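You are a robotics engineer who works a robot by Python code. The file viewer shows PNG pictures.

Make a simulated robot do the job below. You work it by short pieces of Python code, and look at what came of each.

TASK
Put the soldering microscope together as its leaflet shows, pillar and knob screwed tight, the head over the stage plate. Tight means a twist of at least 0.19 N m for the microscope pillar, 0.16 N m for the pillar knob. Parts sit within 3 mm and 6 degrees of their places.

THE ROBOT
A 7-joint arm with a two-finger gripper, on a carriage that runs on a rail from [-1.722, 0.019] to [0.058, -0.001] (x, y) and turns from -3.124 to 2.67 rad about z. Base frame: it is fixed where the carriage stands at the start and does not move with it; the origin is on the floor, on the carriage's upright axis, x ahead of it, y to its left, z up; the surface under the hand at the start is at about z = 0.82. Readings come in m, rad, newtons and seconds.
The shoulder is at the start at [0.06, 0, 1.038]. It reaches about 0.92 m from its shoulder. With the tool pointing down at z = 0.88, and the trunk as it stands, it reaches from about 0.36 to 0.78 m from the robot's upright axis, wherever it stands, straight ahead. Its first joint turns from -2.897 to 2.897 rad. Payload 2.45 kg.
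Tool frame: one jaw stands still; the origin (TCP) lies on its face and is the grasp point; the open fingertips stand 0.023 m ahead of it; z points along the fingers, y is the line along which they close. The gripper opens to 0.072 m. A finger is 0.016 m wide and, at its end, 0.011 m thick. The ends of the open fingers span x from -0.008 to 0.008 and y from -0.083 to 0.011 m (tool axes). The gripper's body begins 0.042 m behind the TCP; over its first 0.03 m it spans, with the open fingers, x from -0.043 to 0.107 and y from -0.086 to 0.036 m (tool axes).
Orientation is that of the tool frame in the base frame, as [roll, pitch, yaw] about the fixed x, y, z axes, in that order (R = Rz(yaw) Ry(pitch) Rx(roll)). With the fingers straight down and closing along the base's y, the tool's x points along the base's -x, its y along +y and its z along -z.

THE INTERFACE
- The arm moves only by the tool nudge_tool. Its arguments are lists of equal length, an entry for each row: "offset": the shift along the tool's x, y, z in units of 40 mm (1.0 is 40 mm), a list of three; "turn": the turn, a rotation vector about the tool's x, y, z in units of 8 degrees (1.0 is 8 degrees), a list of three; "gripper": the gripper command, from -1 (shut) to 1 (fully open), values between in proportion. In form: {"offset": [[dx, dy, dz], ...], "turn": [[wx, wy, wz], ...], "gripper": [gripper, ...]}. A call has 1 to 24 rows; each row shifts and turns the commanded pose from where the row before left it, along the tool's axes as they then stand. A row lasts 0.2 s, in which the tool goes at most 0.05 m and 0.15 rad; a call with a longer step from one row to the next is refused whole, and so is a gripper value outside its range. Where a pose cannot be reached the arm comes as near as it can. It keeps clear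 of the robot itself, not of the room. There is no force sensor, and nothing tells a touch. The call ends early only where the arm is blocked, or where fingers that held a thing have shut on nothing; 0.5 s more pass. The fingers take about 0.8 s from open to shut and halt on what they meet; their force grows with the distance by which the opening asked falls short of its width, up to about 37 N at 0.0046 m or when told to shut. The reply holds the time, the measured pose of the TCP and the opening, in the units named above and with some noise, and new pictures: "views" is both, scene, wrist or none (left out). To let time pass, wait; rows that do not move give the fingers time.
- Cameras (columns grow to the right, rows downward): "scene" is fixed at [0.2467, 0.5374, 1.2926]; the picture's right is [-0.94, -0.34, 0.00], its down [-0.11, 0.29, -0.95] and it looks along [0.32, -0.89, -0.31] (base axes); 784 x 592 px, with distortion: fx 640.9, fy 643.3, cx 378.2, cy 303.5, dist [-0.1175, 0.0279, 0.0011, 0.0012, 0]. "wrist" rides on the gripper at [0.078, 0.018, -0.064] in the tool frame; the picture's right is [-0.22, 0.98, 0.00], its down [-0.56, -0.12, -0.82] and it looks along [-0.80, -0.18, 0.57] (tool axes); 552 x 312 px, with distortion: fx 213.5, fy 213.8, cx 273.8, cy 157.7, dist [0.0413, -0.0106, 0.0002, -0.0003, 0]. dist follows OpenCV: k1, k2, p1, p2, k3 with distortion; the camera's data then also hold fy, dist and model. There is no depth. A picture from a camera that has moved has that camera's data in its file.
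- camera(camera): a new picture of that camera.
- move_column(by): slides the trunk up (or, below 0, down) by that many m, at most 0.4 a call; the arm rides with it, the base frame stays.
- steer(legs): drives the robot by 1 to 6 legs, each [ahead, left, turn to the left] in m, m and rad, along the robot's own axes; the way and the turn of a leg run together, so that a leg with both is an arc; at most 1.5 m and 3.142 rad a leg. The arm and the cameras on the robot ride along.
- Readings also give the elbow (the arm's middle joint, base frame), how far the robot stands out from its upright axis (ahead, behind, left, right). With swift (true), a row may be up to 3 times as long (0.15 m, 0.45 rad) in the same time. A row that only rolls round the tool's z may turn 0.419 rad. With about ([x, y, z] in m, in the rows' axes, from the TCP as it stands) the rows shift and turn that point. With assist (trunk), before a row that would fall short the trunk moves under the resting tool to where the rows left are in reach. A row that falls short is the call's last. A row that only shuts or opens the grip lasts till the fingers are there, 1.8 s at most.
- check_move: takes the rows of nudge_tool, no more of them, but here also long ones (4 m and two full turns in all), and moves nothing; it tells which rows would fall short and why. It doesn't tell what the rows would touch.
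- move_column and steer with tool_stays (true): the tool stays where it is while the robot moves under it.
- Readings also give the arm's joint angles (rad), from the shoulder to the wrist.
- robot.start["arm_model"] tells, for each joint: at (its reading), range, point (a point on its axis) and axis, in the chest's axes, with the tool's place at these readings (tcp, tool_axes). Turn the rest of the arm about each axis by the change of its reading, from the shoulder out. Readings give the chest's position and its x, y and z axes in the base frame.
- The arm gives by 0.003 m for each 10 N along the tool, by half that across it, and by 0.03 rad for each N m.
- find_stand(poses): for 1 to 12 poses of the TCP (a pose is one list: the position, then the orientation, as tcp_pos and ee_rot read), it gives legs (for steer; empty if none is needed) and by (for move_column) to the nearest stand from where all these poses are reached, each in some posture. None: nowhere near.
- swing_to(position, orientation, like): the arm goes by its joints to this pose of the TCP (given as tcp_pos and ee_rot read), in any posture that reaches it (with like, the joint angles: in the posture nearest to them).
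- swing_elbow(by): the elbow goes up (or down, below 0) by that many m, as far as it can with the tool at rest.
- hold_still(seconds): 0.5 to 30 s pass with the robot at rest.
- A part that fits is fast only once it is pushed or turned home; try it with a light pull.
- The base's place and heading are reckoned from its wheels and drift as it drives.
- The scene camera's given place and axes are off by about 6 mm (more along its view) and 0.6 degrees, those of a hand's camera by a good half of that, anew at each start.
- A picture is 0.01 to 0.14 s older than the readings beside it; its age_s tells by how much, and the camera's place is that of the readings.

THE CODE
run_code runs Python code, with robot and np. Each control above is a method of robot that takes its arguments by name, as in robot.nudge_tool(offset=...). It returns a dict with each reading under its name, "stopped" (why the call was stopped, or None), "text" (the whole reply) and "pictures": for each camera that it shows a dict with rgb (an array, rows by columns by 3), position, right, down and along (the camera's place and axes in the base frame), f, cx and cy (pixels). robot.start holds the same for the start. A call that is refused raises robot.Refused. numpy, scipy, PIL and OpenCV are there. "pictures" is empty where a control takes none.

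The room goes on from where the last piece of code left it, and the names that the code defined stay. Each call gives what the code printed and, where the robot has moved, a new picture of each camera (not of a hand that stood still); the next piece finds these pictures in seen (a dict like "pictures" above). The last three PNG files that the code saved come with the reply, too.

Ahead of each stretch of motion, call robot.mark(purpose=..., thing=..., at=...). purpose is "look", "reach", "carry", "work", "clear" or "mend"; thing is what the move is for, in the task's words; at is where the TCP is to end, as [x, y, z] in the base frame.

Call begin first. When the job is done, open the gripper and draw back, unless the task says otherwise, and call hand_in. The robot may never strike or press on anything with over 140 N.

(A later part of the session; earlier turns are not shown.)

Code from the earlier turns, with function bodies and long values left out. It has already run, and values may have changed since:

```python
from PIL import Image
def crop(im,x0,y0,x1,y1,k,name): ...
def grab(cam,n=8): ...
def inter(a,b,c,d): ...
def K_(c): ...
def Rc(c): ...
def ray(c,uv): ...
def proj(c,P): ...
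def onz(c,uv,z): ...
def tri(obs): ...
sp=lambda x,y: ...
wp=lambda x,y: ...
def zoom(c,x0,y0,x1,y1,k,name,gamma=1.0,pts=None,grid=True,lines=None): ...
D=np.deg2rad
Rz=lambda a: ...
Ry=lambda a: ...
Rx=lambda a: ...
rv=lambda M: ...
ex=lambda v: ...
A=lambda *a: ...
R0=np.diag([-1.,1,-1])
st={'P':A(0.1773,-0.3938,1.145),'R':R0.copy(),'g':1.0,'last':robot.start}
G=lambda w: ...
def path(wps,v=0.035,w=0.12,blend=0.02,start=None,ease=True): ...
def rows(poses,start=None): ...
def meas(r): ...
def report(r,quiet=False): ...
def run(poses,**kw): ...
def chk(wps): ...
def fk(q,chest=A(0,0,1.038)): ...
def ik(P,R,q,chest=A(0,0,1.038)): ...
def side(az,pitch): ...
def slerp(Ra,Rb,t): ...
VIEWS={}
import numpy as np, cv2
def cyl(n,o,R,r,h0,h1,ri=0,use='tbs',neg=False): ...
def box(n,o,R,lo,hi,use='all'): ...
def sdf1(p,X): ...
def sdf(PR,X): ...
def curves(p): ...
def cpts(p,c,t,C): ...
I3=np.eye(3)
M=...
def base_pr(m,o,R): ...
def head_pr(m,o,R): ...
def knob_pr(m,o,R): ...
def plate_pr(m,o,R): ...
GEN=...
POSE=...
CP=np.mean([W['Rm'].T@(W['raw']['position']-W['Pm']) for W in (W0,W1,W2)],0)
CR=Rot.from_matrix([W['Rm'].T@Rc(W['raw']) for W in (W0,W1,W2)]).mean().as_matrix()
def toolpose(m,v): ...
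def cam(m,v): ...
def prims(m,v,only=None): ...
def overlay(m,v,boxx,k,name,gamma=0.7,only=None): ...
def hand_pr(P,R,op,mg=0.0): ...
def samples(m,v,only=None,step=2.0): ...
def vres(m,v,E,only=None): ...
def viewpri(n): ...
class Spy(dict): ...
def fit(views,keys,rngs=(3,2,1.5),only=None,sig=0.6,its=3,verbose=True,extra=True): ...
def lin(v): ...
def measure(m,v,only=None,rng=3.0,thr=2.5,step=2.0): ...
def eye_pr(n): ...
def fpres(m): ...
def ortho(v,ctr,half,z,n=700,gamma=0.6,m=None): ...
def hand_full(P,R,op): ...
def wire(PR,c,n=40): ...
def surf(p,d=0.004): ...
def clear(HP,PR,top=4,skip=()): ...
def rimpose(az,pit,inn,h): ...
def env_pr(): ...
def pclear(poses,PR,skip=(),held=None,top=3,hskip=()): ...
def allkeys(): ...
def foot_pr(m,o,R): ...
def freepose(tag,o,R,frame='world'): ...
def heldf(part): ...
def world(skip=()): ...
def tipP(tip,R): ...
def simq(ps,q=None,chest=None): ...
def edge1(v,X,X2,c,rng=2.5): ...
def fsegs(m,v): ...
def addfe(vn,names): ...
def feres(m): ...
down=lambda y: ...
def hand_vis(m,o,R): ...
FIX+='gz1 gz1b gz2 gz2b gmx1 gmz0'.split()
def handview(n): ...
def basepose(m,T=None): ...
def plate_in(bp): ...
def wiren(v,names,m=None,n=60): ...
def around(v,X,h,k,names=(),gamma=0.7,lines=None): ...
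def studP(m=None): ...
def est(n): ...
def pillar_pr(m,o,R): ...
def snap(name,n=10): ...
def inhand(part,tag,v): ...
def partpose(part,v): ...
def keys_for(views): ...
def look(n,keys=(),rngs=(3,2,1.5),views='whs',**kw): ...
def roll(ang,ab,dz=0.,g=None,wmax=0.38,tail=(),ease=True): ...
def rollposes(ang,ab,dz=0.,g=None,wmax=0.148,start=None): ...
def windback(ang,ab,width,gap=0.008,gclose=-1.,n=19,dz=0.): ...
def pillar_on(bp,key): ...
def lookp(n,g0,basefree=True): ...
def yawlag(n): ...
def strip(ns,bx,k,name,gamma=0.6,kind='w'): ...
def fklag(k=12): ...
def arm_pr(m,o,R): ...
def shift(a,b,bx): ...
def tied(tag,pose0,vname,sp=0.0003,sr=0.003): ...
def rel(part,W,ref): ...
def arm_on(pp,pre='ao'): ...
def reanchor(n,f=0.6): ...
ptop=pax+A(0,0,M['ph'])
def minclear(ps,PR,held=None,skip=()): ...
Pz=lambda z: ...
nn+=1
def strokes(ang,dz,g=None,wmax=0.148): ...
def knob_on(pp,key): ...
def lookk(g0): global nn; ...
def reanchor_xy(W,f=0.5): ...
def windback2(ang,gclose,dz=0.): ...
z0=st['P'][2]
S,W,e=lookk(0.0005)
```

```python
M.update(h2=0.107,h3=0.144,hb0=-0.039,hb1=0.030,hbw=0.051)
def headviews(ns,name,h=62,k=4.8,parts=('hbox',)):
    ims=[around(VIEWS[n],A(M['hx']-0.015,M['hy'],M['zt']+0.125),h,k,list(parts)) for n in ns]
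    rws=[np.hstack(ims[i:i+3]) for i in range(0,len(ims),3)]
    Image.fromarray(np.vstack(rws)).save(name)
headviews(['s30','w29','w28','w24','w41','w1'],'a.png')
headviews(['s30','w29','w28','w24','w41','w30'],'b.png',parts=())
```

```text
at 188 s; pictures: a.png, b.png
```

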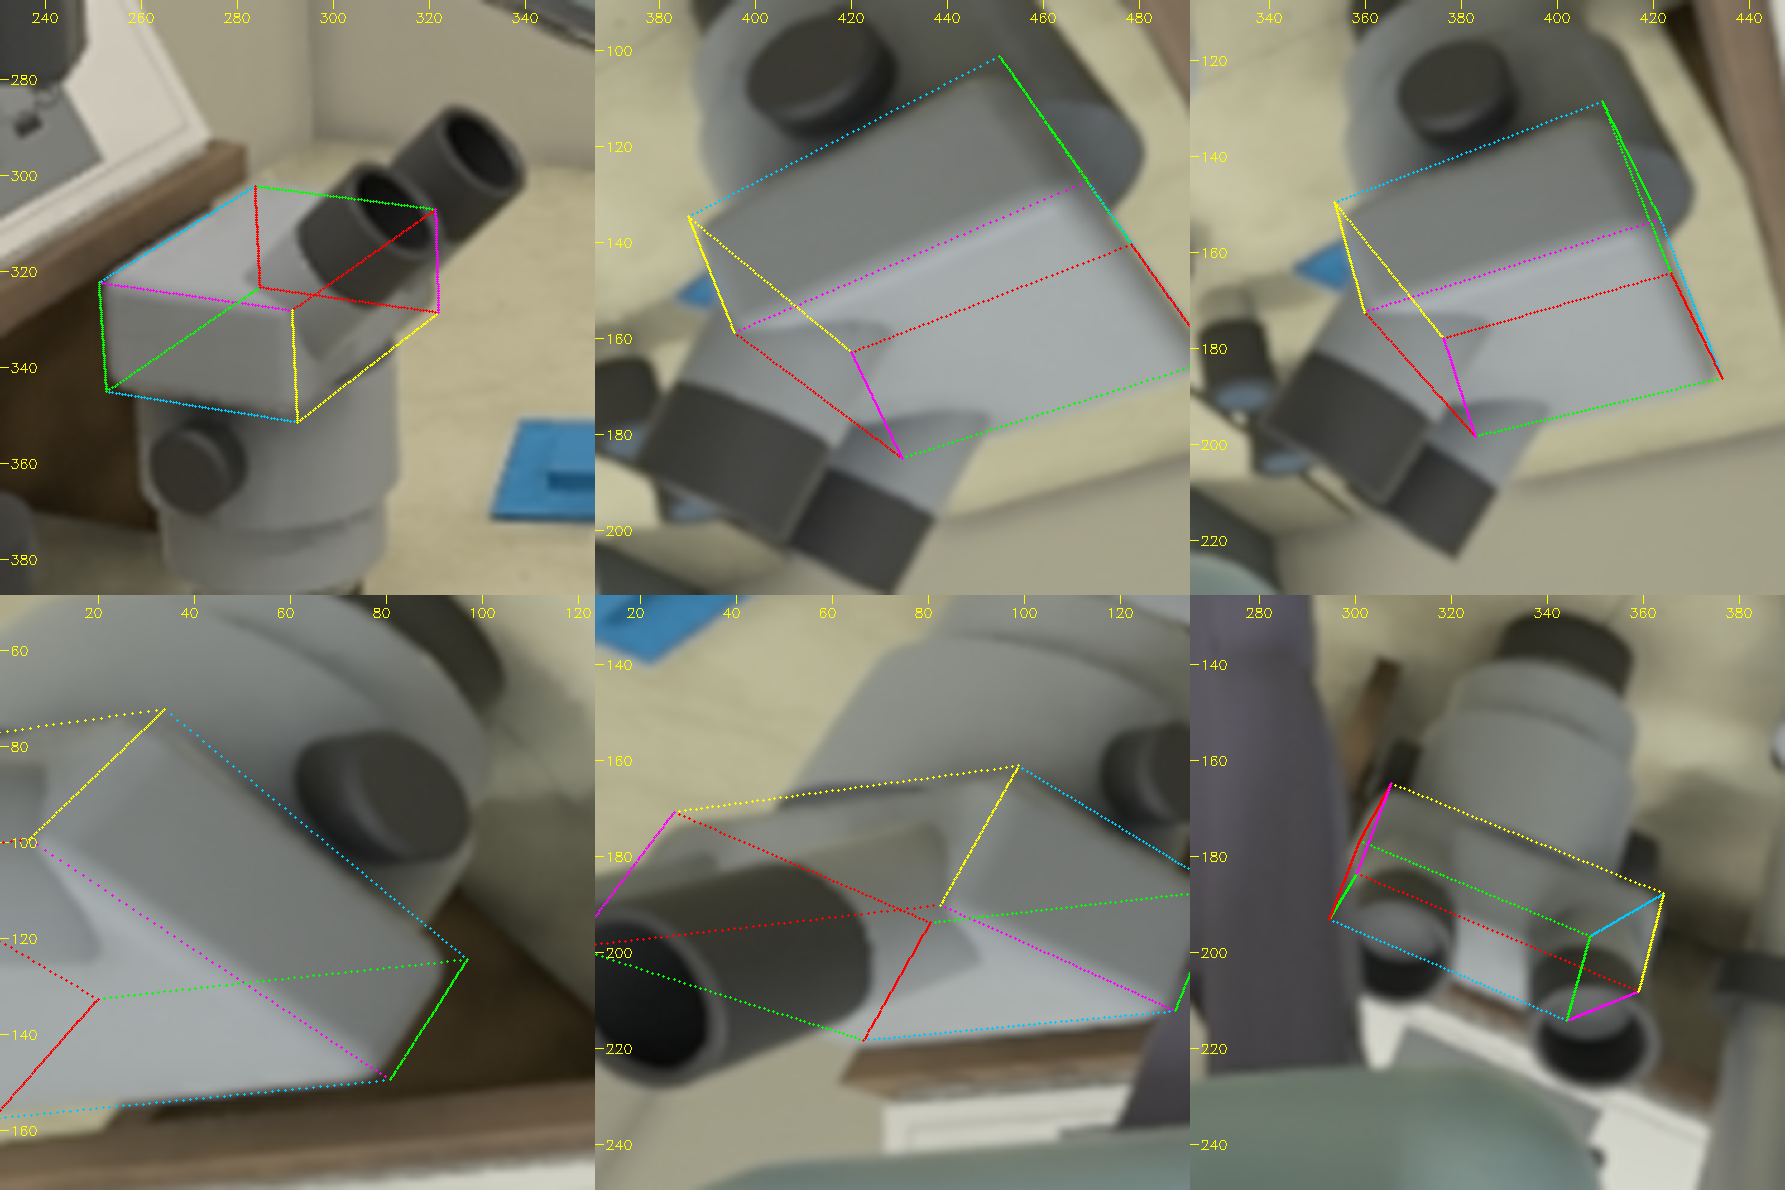

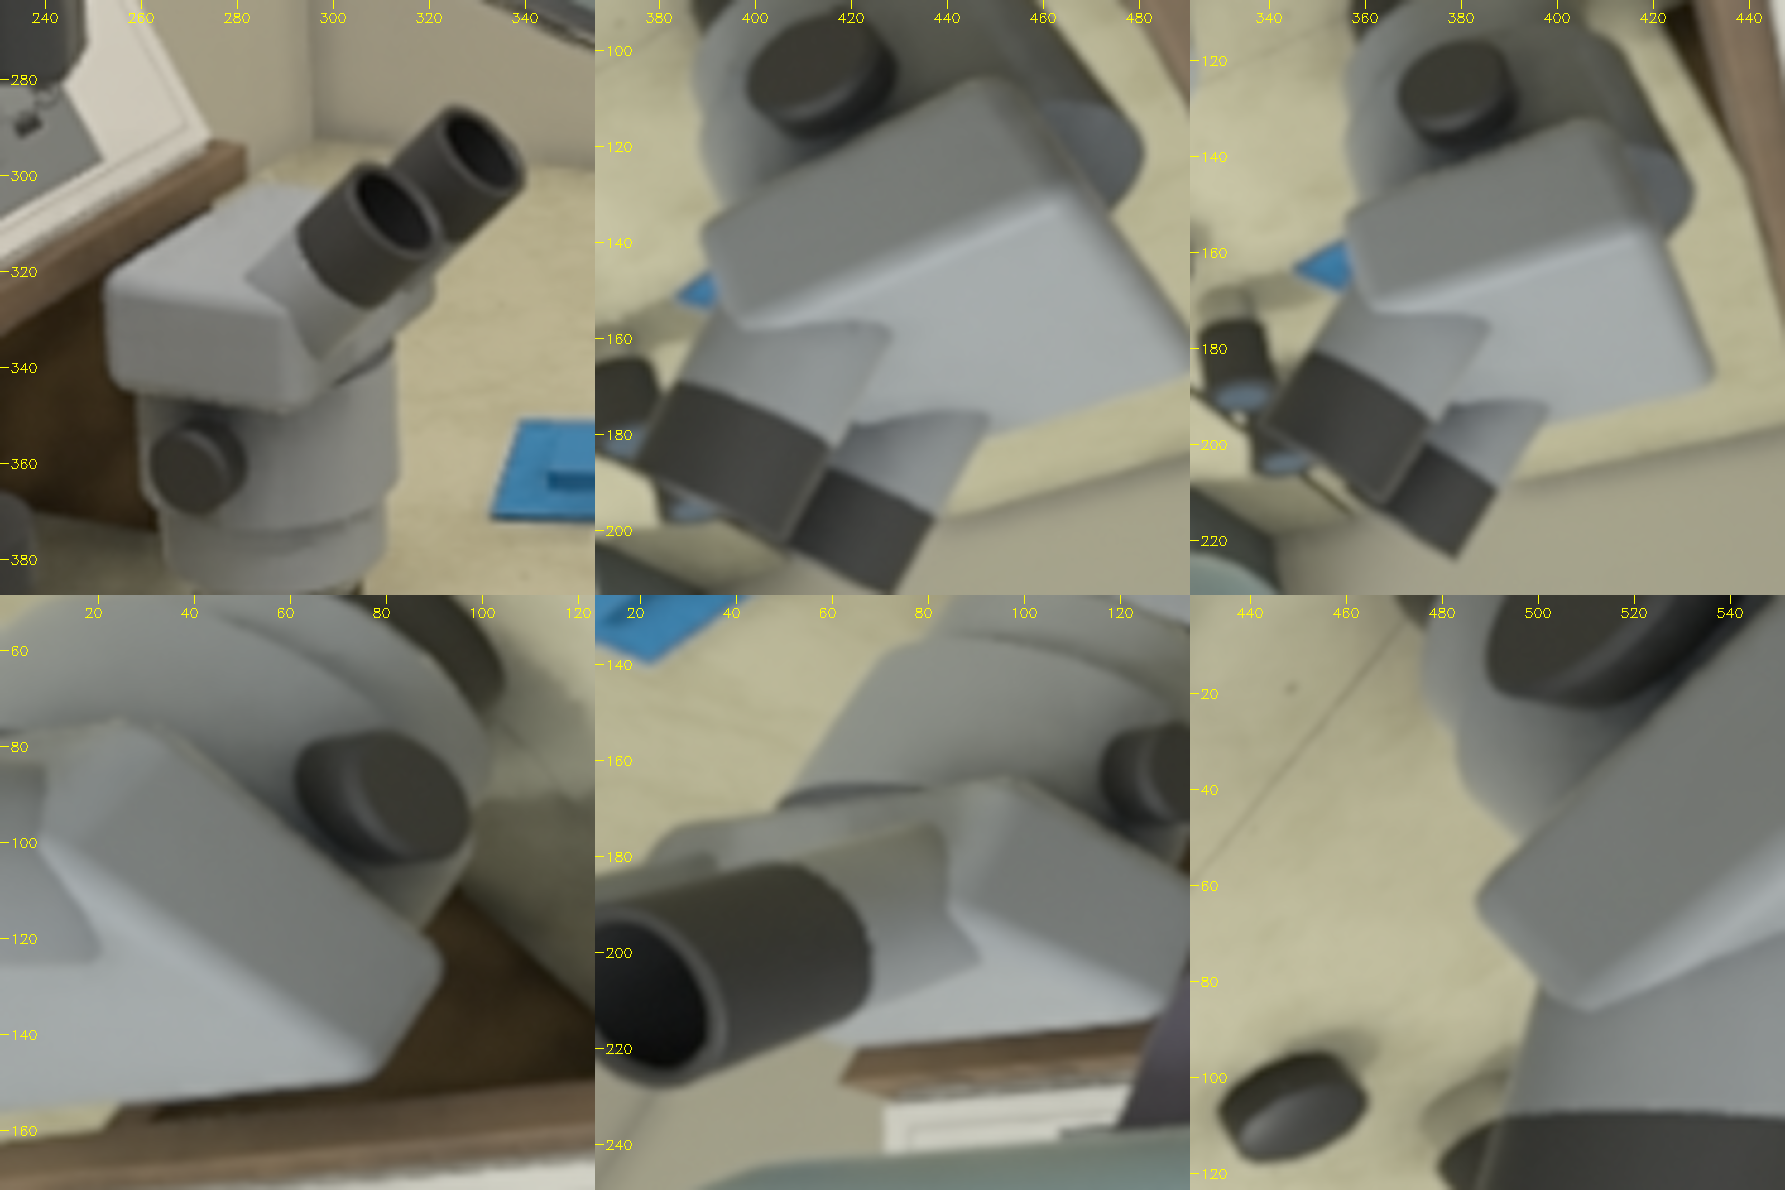

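```python
def head_pr(m,o,R):
    Rt=R@Ry(-m['ta']);Rk=R@Rx(-np.pi/2); r=m['hrr']
    lo=A(m['hb0'],-m['hbw'],m['hb2']);hi=A(m['hb1'],m['hbw'],m['h3'])
    L=[cyl('hd0',o,R,m['h0r'],0,m['h0'],use='bs'),cyl('hd1',o,R,m['h1r'],m['h0'],m['h1'],use='bs'),cyl('hd2',o,R,m['h2r'],m['h1'],m['h2'],use='bst'),
       cyl('hknob',o+R@A(m['hkx'],0,m['hkz']),Rk,m['hkr'],-m['hkw'],m['hkw'])]
    for a in range(3):
        e=np.full(3,r); e[a]=0; L.append(box('hbox%d'%a,o,R,lo+e,hi-e,use=''))
        b1,b2=(a+1)%3,(a+2)%3; Ra=R@I3[:,[b1,b2,a]]
        for i in (0,1):
            for j in (0,1):
                c=np.zeros(3); c[b1]=(lo[b1]+r,hi[b1]-r)[i]; c[b2]=(lo[b2]+r,hi[b2]-r)[j]
                L.append(cyl('he%d%d%d'%(a,i,j),o+R@c,Ra,r,lo[a]+r,hi[a]-r,use='s'))
    for s in (1,-1):
        ot=o+R@A(m['tx'],s*m['ty'],m['tz'])
        L+=[cyl('htube%d'%s,ot,Rt,m['tr'],-m['tl'],0,m['ti'],use='tbsi'),cyl('hneck%d'%s,ot,Rt,m['tr'],-0.06,-m['tl'],use='s')]
    return L
GEN['head']=head_pr
M.update(hrr=0.005,hb2=0.107,h2=0.108,hkr=0.015,hkw=0.056,hkz=0.087,hkx=0.,hb0=-0.040,hb1=0.030,hbw=0.052)
for k in 'h2 hb0 hb1 hbw h3'.split(): FIX.remove(k)
HK='hrr hb2 h2 hb0 hb1 hbw h3 hkr hkw hkz hkx hx hy hyaw tx ty tz tr tl h2r h1r h1 h0 h0r'.split()
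HV=['s30','s15','w29','w28','w24','w25','w26','w41','w1','w30','w0','w2','w39']
fit(HV,HK,rngs=(3,2,1.5,1.2),only=['head'],extra=False)
ims=[]
for n in ['s30','w29','w28','w24','w25','w26']:
    v=VIEWS[n]; ims.append(around(v,A(M['hx']-0.015,M['hy'],M['zt']+0.125),62,4.8,lines=[o[4] for o in samples(M,v,['head'],1.5)]))
Image.fromarray(np.vstack([np.hstack(ims[:3]),np.hstack(ims[3:])])).save('a.png')
```

```text
s30 n352 med0.14; s15 n355 med0.15; w29 n502 med0.24; w28 n391 med0.22; w24 n286 med0.38; w25 n358 med0.33; w26 n17 med0.69; w41 n412 med0.24; w1 n270 med0.16; w30 n295 med0.28; w0 n205 med0.34; w2 n165 med0.20; w39 n307 med0.24
hrr=8.6(0.7) hb2=107.6(0.3) h2=107.6(0.2) hb0=-40.4(0.2) hb1=30.1(0.1) hbw=53.3(0.2) h3=148.0(0.3) hkr=14.9(0.1) hkw=54.0(0.2) hkz=84.8(0.2) hkx=-0.4(0.2) hx=705.8(0.1) hy=-288.4(0.1) hyaw=-14.6(1.1) tx=-65.9(0.1) ty=32.1(0.1) tz=173.5(0.1) tr=18.8(0.0) tl=25.7(0.1) h2r=43.0(0.1) h1r=38.0(0.1) h1=61.8(0.1) h0=35.6(0.2) h0r=28.2(0.1)
at 188 s; pictures: a.png
```

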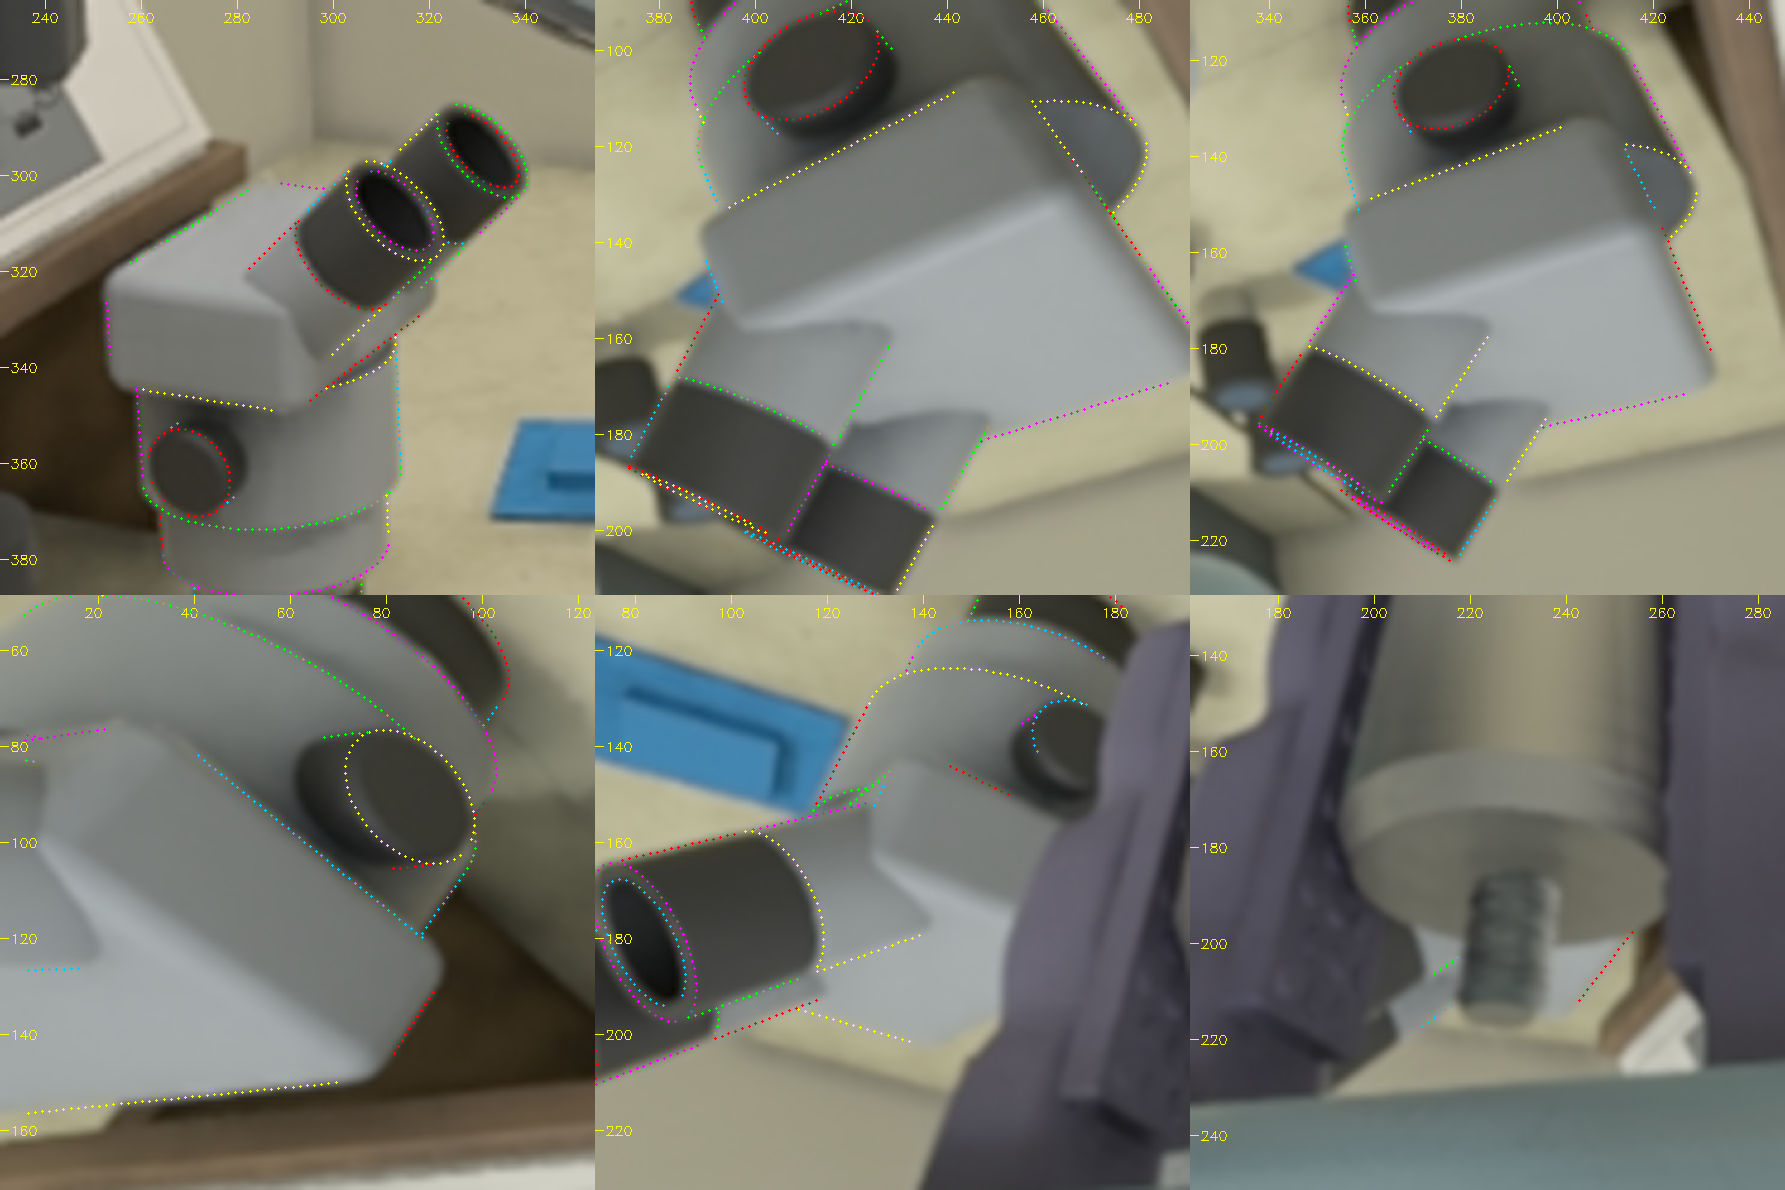

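```python
M.update(shx=0.754,shz1=0.973,shz0=0.955,shyaw=-0.011)
GEN['shelf']=lambda m,o,R:[box('shelfb',o,R,(0,-0.09,m['shz0']),(0.2,0.36,m['shz1']),use=[(1,0,0),(1,0,1)])]
SH=lambda m,T:(A(m['shx'],-0.288,0),Rz(m['shyaw']))
SV=['s30','w24','w25','w26','w27','w28','w29','w1','w13','w41','w0']
for n in SV: VIEWS[n]['pose']['shelf']=SH
fit(SV,['shx','shz1','shz0','shyaw'],rngs=(3,2,1.5),only=['shelf'],extra=False)
ims=[]
for n in ['s30','w29','w28','w24','w25','w41']:
    v=VIEWS[n]; ims.append(around(v,A(M['shx'],-0.24,0.965),62,4.8,lines=[o[4] for o in samples(M,v,['shelf'],1.5)]))
Image.fromarray(np.vstack([np.hstack(ims[:3]),np.hstack(ims[3:])])).save('a.png')
for n in SV: VIEWS[n]['pose']['shelf']=None
v=VIEWS['s43'];c=cam(M,v);P,R=toolpose(M,v);u=proj(c,P).astype(int)
zoom(v,u[0]-60,u[1]-70,u[0]+40,u[1]+25,11,'b.png',0.7,lines=wire(hand_full(P,R,v['open'])[:6],c,20));
```

```text
s30 n185 med0.40; w24 n204 med0.49; w25 n119 med0.29; w26 n209 med0.53; w27 n204 med0.36; w28 n185 med1.35; w29 n173 med0.98; w1 n144 med0.21; w13 n93 med0.17; w41 n74 med0.82; w0 n127 med0.14
shx=753.8(0.1) shz1=976.8(0.1) shz0=955.9(0.1) shyaw=-9.5(0.4)
at 188 s; pictures: a.png, b.png
```

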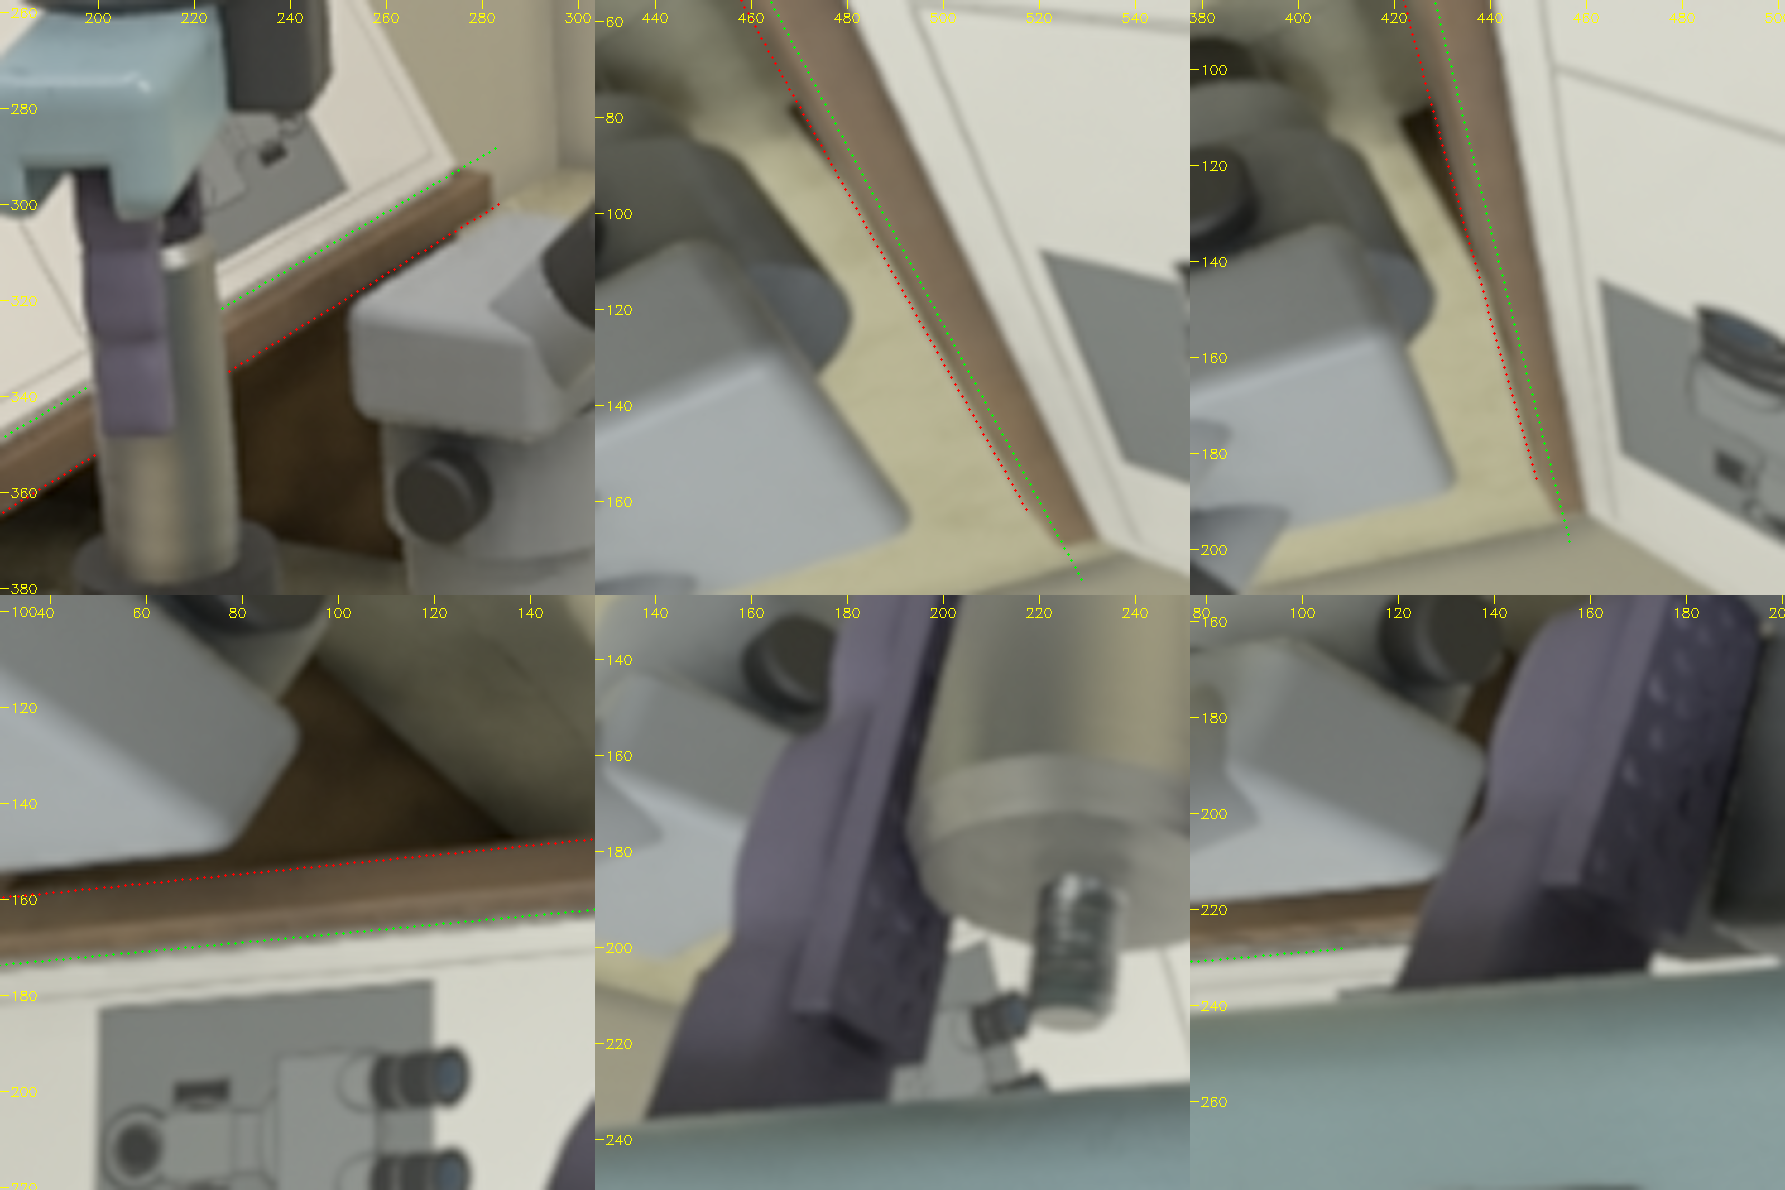

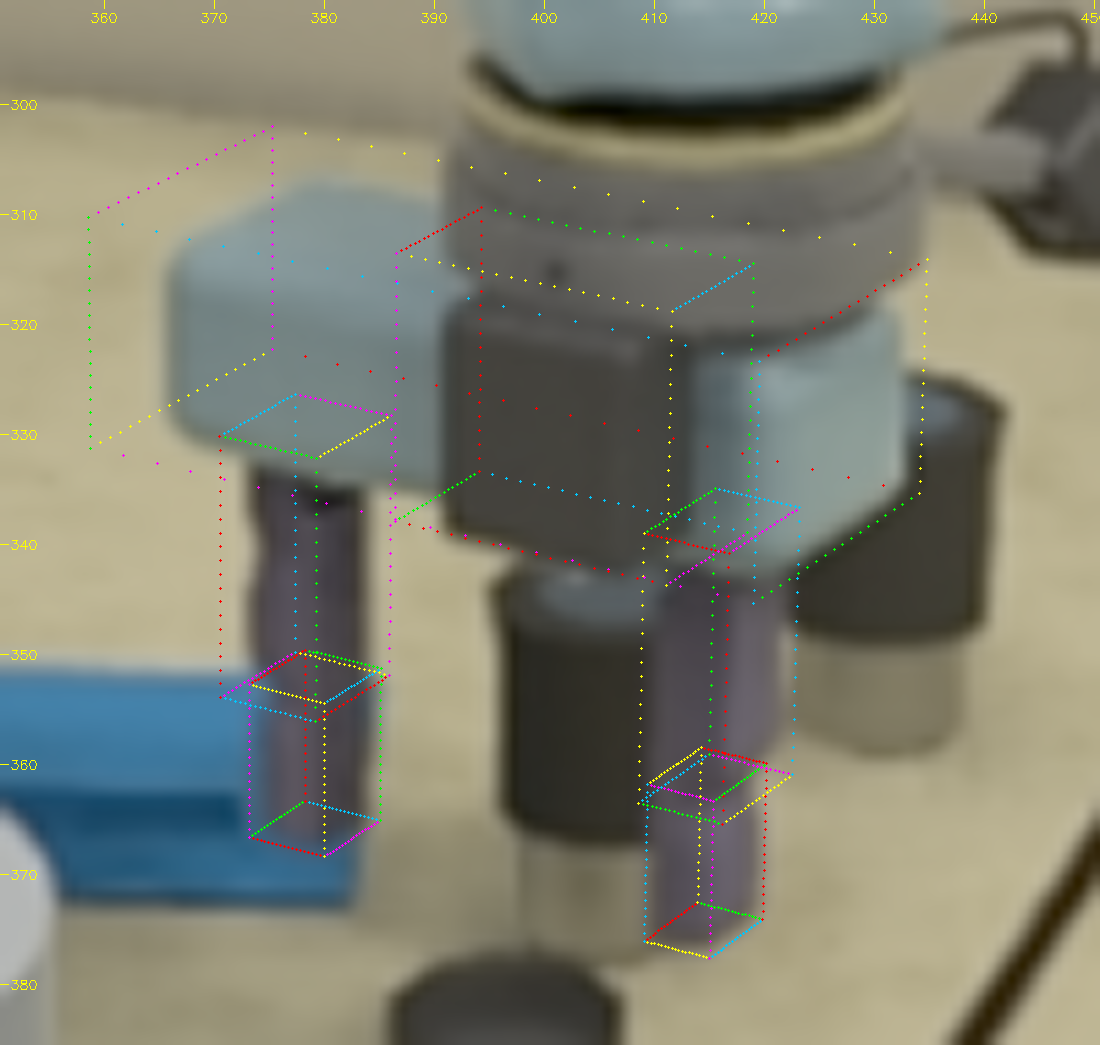

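```python
def hand_full(P,R,op):
    b=lambda n,lo,hi:box(n,P,R,lo,hi)
    Cc=CP+A(M['w0'],M['w1'],M['w2'])
    a=A(0.034,0.008,-0.091); e=Cc-CR[:,2]*0.012+CR[:,1]*0.012; z=(e-a)/np.linalg.norm(e-a); x=np.cross([0,1,0],z); x/=np.linalg.norm(x)
    return [b('f2',(-.008,-op-.012,-.002),(.008,-op,.023)),b('f2b',(-.0105,-op-.0145,-.042),(.0105,-op,0)),b('f1',(-.008,0,-.002),(.008,.012,.023)),b('f1b',(-.0105,0,-.042),(.0105,.014,0)),
      b('body',(-.024,-.084,-.078),(.024,.026,-.042)),b('motor',(-.043,-.017,-.09),(-.02,.017,-.049)),cyl('flange',P,R,.037,-.12,-.075),cyl('wr',P,R,.04,-.15,-.12),cyl('wr2',P,R,.055,-.21,-.15),
      box('cam',P+R@Cc,R@CR,(-.013,-.013,-.028),(.013,.013,0.0)),cyl('strut',P+R@a,R@np.c_[x,np.cross(z,x),z],0.004,0,np.linalg.norm(e-a))]
robot.mark(purpose='clear',thing='pillar knob',at=(st['P']+A(0,0,0.04)).tolist())
run([(st['P'],st['R'],G(0.055))])
S,W,e=lookk(0.0005); reanchor_xy(W,0.7)
ho,hR=POSE['head'](M,None); YH=D(90)+M['hyaw']; Rgh=down(YH)
xm=(M['hb0']+M['hb1'])/2
Pgh=ho+hR@A(xm-0.036,0,0.124+0.023)
y0=rv(st['R']@R0.T)[2]-2*np.pi; print(np.rad2deg(y0))
Pup=st['P']+st['R'][:,1]*0.008
Ppre=Pgh+A(0,0,0.075)
wps=[(Pup+A(0,0,0.004),None,None,0.012),(Pup+A(0,0,0.042),down(y0+D(6)),G(0.058),0.03),(A(0.65,-0.12,1.13),down(y0+D(120)),G(0.065)),(A(0.657,-0.21,1.11),down(y0+D(235)),1.),(Ppre+A(0,0,0.012),Rgh,1.),(Ppre,Rgh,1.,0.02)]
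ps=path(wps,w=0.30); d=minclear(ps[2:],world())
if d>0.004 and len(ps)<=24:
    robot.mark(purpose='reach',thing='microscope head',at=Pgh.tolist())
    run(ps,swift=True)
    S,W,e=look(str(nn)); nn+=1
    overlay(M,W,(0,0,552,230),2.8,'a.png',0.7)
```

```text
t 188.1 P [ 0.6465 -0.0416  1.0881] err mm [-0.3  1.   1.1] mrad [-3.1  1.  -0.2] open 0.0553 q [-0.539, 1.127, -1.576, 1.281, 0.426, 2.1, 2.627] 
w57 n976 med0.30; h57 n56 med0.19; s57 n1768 med0.14
kgap57=0.5(0.1) kox=-0.0(0.1) koy=0.3(0.1)
57 est-cmd [-0.6  0.1  0.6] [-2.4  2.3  0.5] meas-cmd [-0.3  1.   1.1] cam-cmd [-1.7 -0.5  1. ]
-235.72113355030208
21 rows; f1-head 17@20, f2-knob 21@0, f1-knob 21@0, f2-pillar 27@0, f1-pillar 27@0, f1b-head 28@20, f2-leaflet 31@20, f2b-leaflet 40@20
t 193.2 P [ 0.6668 -0.2861  1.0406] err mm [ 2.1  1.7 -1.5] mrad [ 5.  -0.7  2.4] open 0.0699 q [0.464, 0.918, 0.054, 0.866, -0.524, 1.623, -2.466] 
w58 n1081 med0.22; h58 n47 med0.29; s58 n1774 med0.13

58 est-cmd [ 0.2  1.4 -1.1] [ 6.8 -0.7  2.3] meas-cmd [ 2.1  1.7 -1.5] cam-cmd [-0.5  1.2 -0.4]
at 193 s; pictures: scene, wrist, a.png
```

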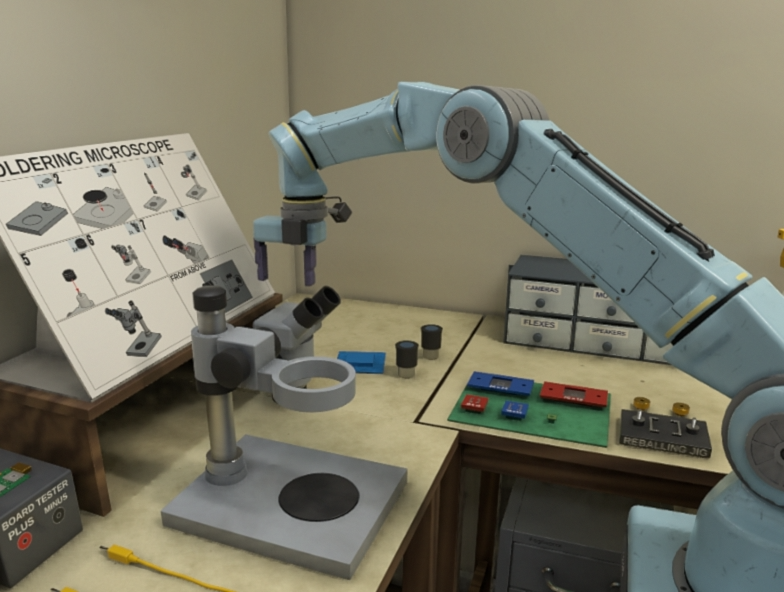

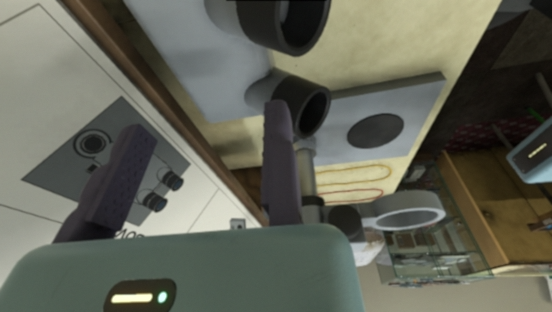

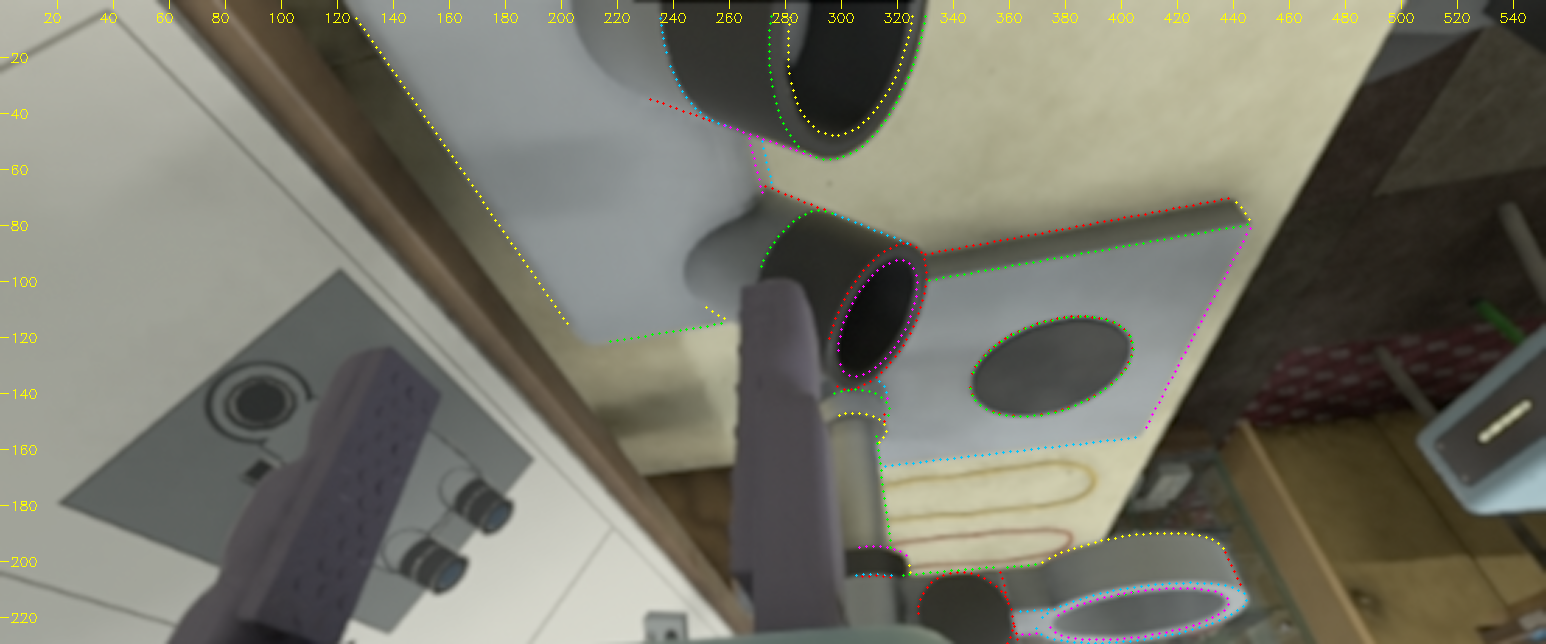

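```python
n_=str(nn-1)
FIX.remove('ti')
fit(HV+['w'+n_],HK+['ti','ta'],rngs=(1.5,1.2),only=['head'],extra=False)
fit([c+n_ for c in 'whs'],viewpri(n_),rngs=(1.5,1.2),extra=False,verbose=['-']);est(n_)
reanchor(n_,0.7)
ho,hR=POSE['head'](M,None); YH=D(90)+M['hyaw']; Rgh=down(YH); xm=(M['hb0']+M['hb1'])/2
Pgh=ho+hR@A(xm-0.036,0,0.124+0.023)
ps=path([(Pgh+A(0,0,0.026),Rgh,1.,0.013)])
ps=[(P,R,G(0.064) if i<2 else 1.) for i,(P,R,g) in enumerate(ps)]
run(ps)
S,W,e=look(str(nn)); nn+=1
overlay(M,W,(80,0,400,230),4.5,'a.png',0.7);overlay(M,S,(240,260,350,345),10,'b.png',0.7);
```

```text
s30 n354 med0.12; s15 n355 med0.13; w29 n499 med0.23; w28 n389 med0.22; w24 n286 med0.38; w25 n356 med0.34; w26 n17 med0.70; w41 n414 med0.21; w1 n276 med0.15; w30 n296 med0.30; w0 n206 med0.32; w2 n165 med0.20; w39 n314 med0.19; w58 n415 med0.25
hrr=8.8(0.6) hb2=107.6(0.2) h2=107.5(0.2) hb0=-40.4(0.2) hb1=30.1(0.1) hbw=53.4(0.2) h3=148.1(0.3) hkr=14.9(0.1) hkw=54.0(0.2) hkz=84.8(0.2) hkx=-0.4(0.2) hx=705.8(0.1) hy=-288.4(0.1) hyaw=-14.1(0.9) tx=-66.0(0.1) ty=32.0(0.1) tz=173.6(0.0) tr=18.9(0.0) tl=25.8(0.1) h2r=43.0(0.1) h1r=38.0(0.1) h1=61.8(0.1) h0=35.6(0.2) h0r=28.2(0.1) ti=15.6(0.1) ta=782.4(2.1)
w58 n1072 med0.18; h58 n47 med0.29; s58 n1743 med0.12

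58 est-cmd [ 0.3  1.5 -1.2] [ 6.8 -0.4  2.5] meas-cmd [ 2.1  1.7 -1.5] cam-cmd [-0.5  1.2 -0.4]
t 194.7 P [ 0.6656 -0.2878  0.9933] err mm [0.9 0.1 0.2] mrad [-2.  -0.6 -8.1] open 0.0719 q [0.452, 0.946, 0.021, 0.956, -0.443, 1.466, -2.407] 
w59 n1211 med0.26; h59 n46 med0.30; s59 n1774 med0.13

59 est-cmd [ 0.5 -0.1  0.2] [-1.2 -1.9 -7.9] meas-cmd [0.9 0.1 0.2] cam-cmd [-1.3 -0.7  0.2]
at 195 s; pictures: scene, wrist, a.png, b.png
```

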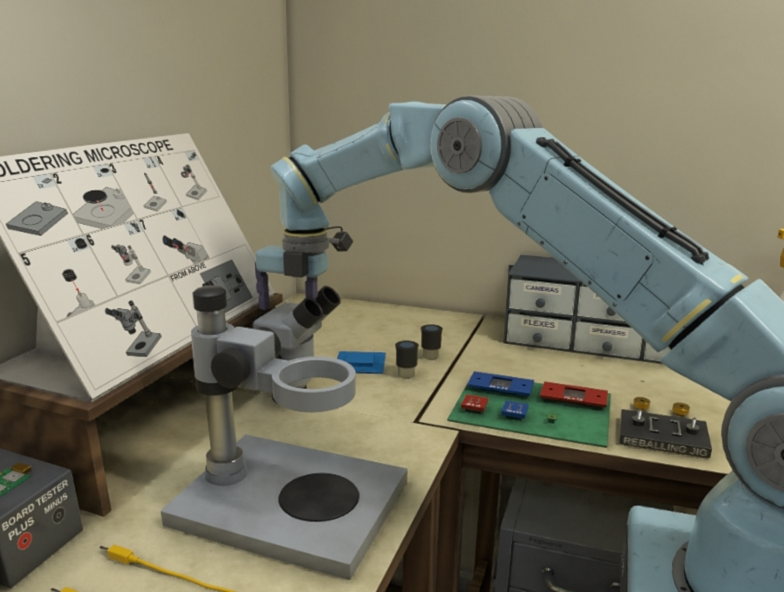

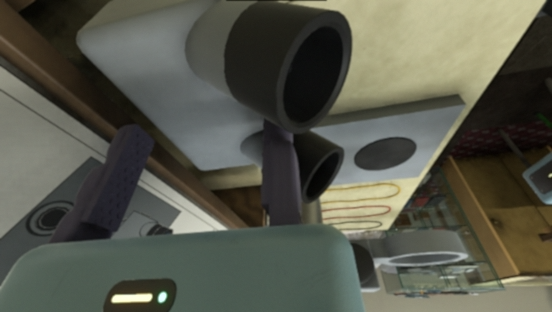

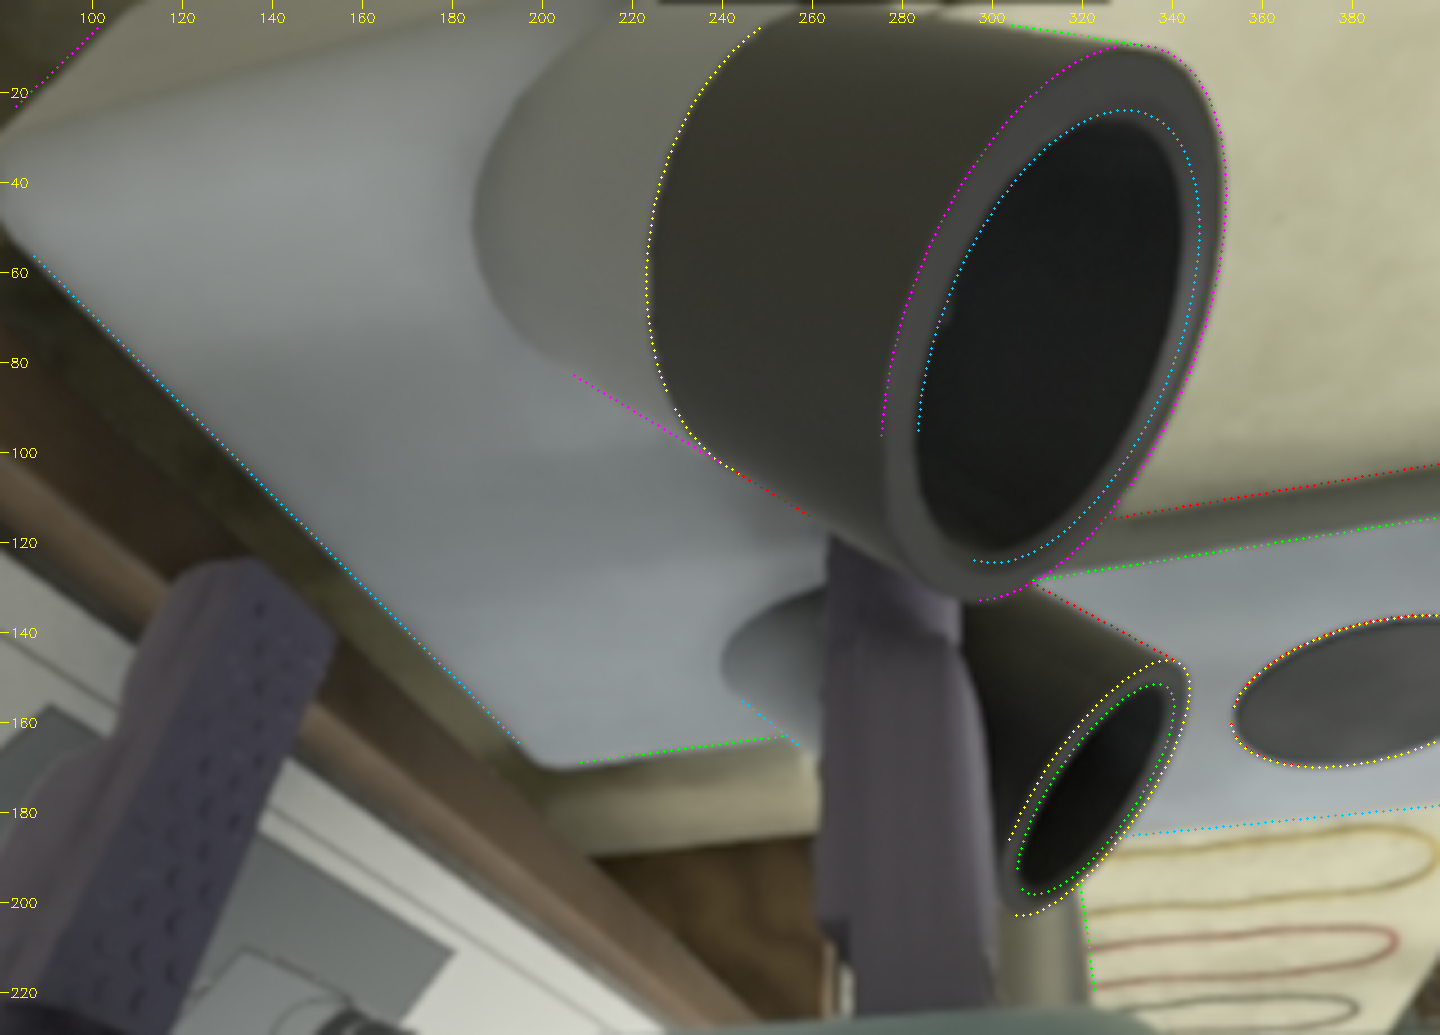

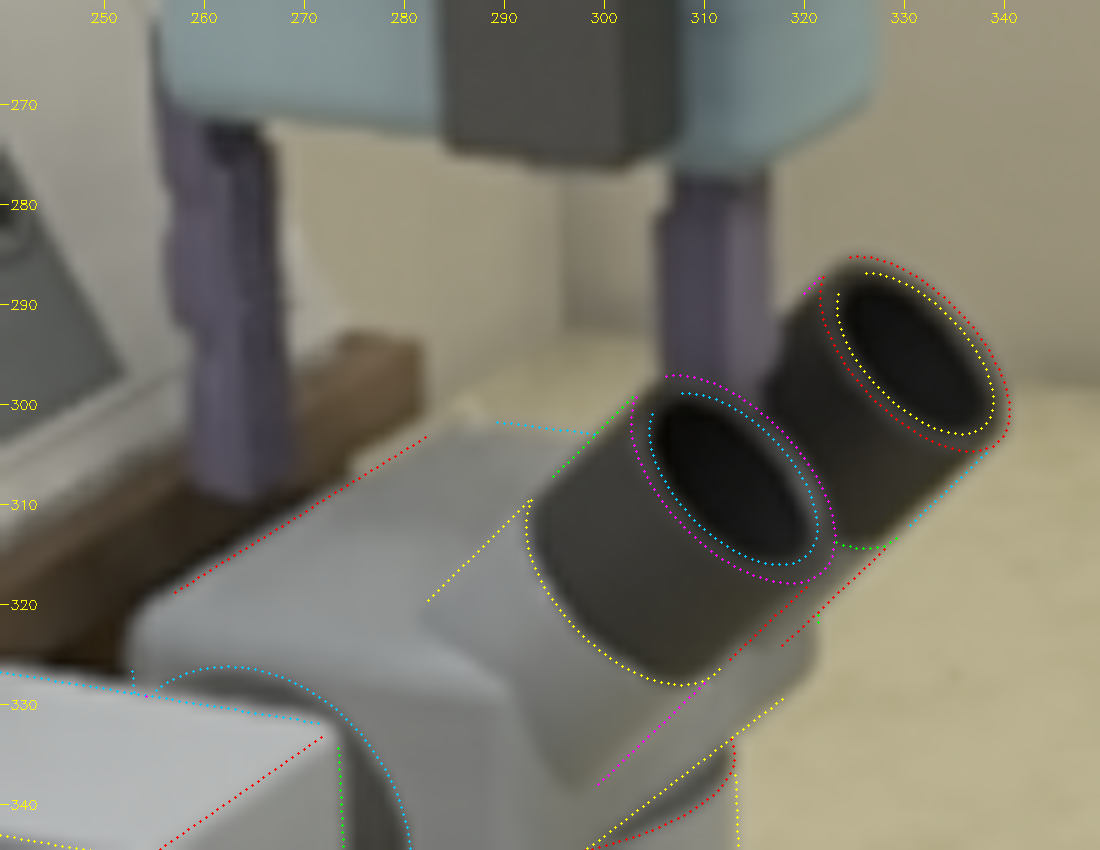

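```python
reanchor(nn-1,0.6)
Pgh=ho+hR@A(xm-0.0362,0,0.124+0.023)
run(path([(Pgh+A(0,0,0.021),Rgh,1.,0.004),(Pgh,Rgh,1.,0.005)]))
S,W,e=look(str(nn)); nn+=1
overlay(M,W,(0,0,552,230),2.8,'a.png',0.7);overlay(M,S,(240,260,350,345),10,'b.png',0.7);
```

```text
t 196.4 P [ 0.6638 -0.2874  0.9922] err mm [-0.7  0.5 25.1] mrad [ -6.3 -21.5   2. ] open 0.0719 q [0.457, 0.942, 0.03, 0.977, -0.429, 1.424, -2.4] 
w60 n1183 med0.51; h60 n45 med0.39; s60 n1777 med0.14

60 est-cmd [-0.1  0.1 24. ] [ -4.8 -18.2   4.1] meas-cmd [-0.7  0.5 25.1] cam-cmd [-2.9 -0.9 23.7]
at 196 s; pictures: scene, wrist, a.png, b.png
```

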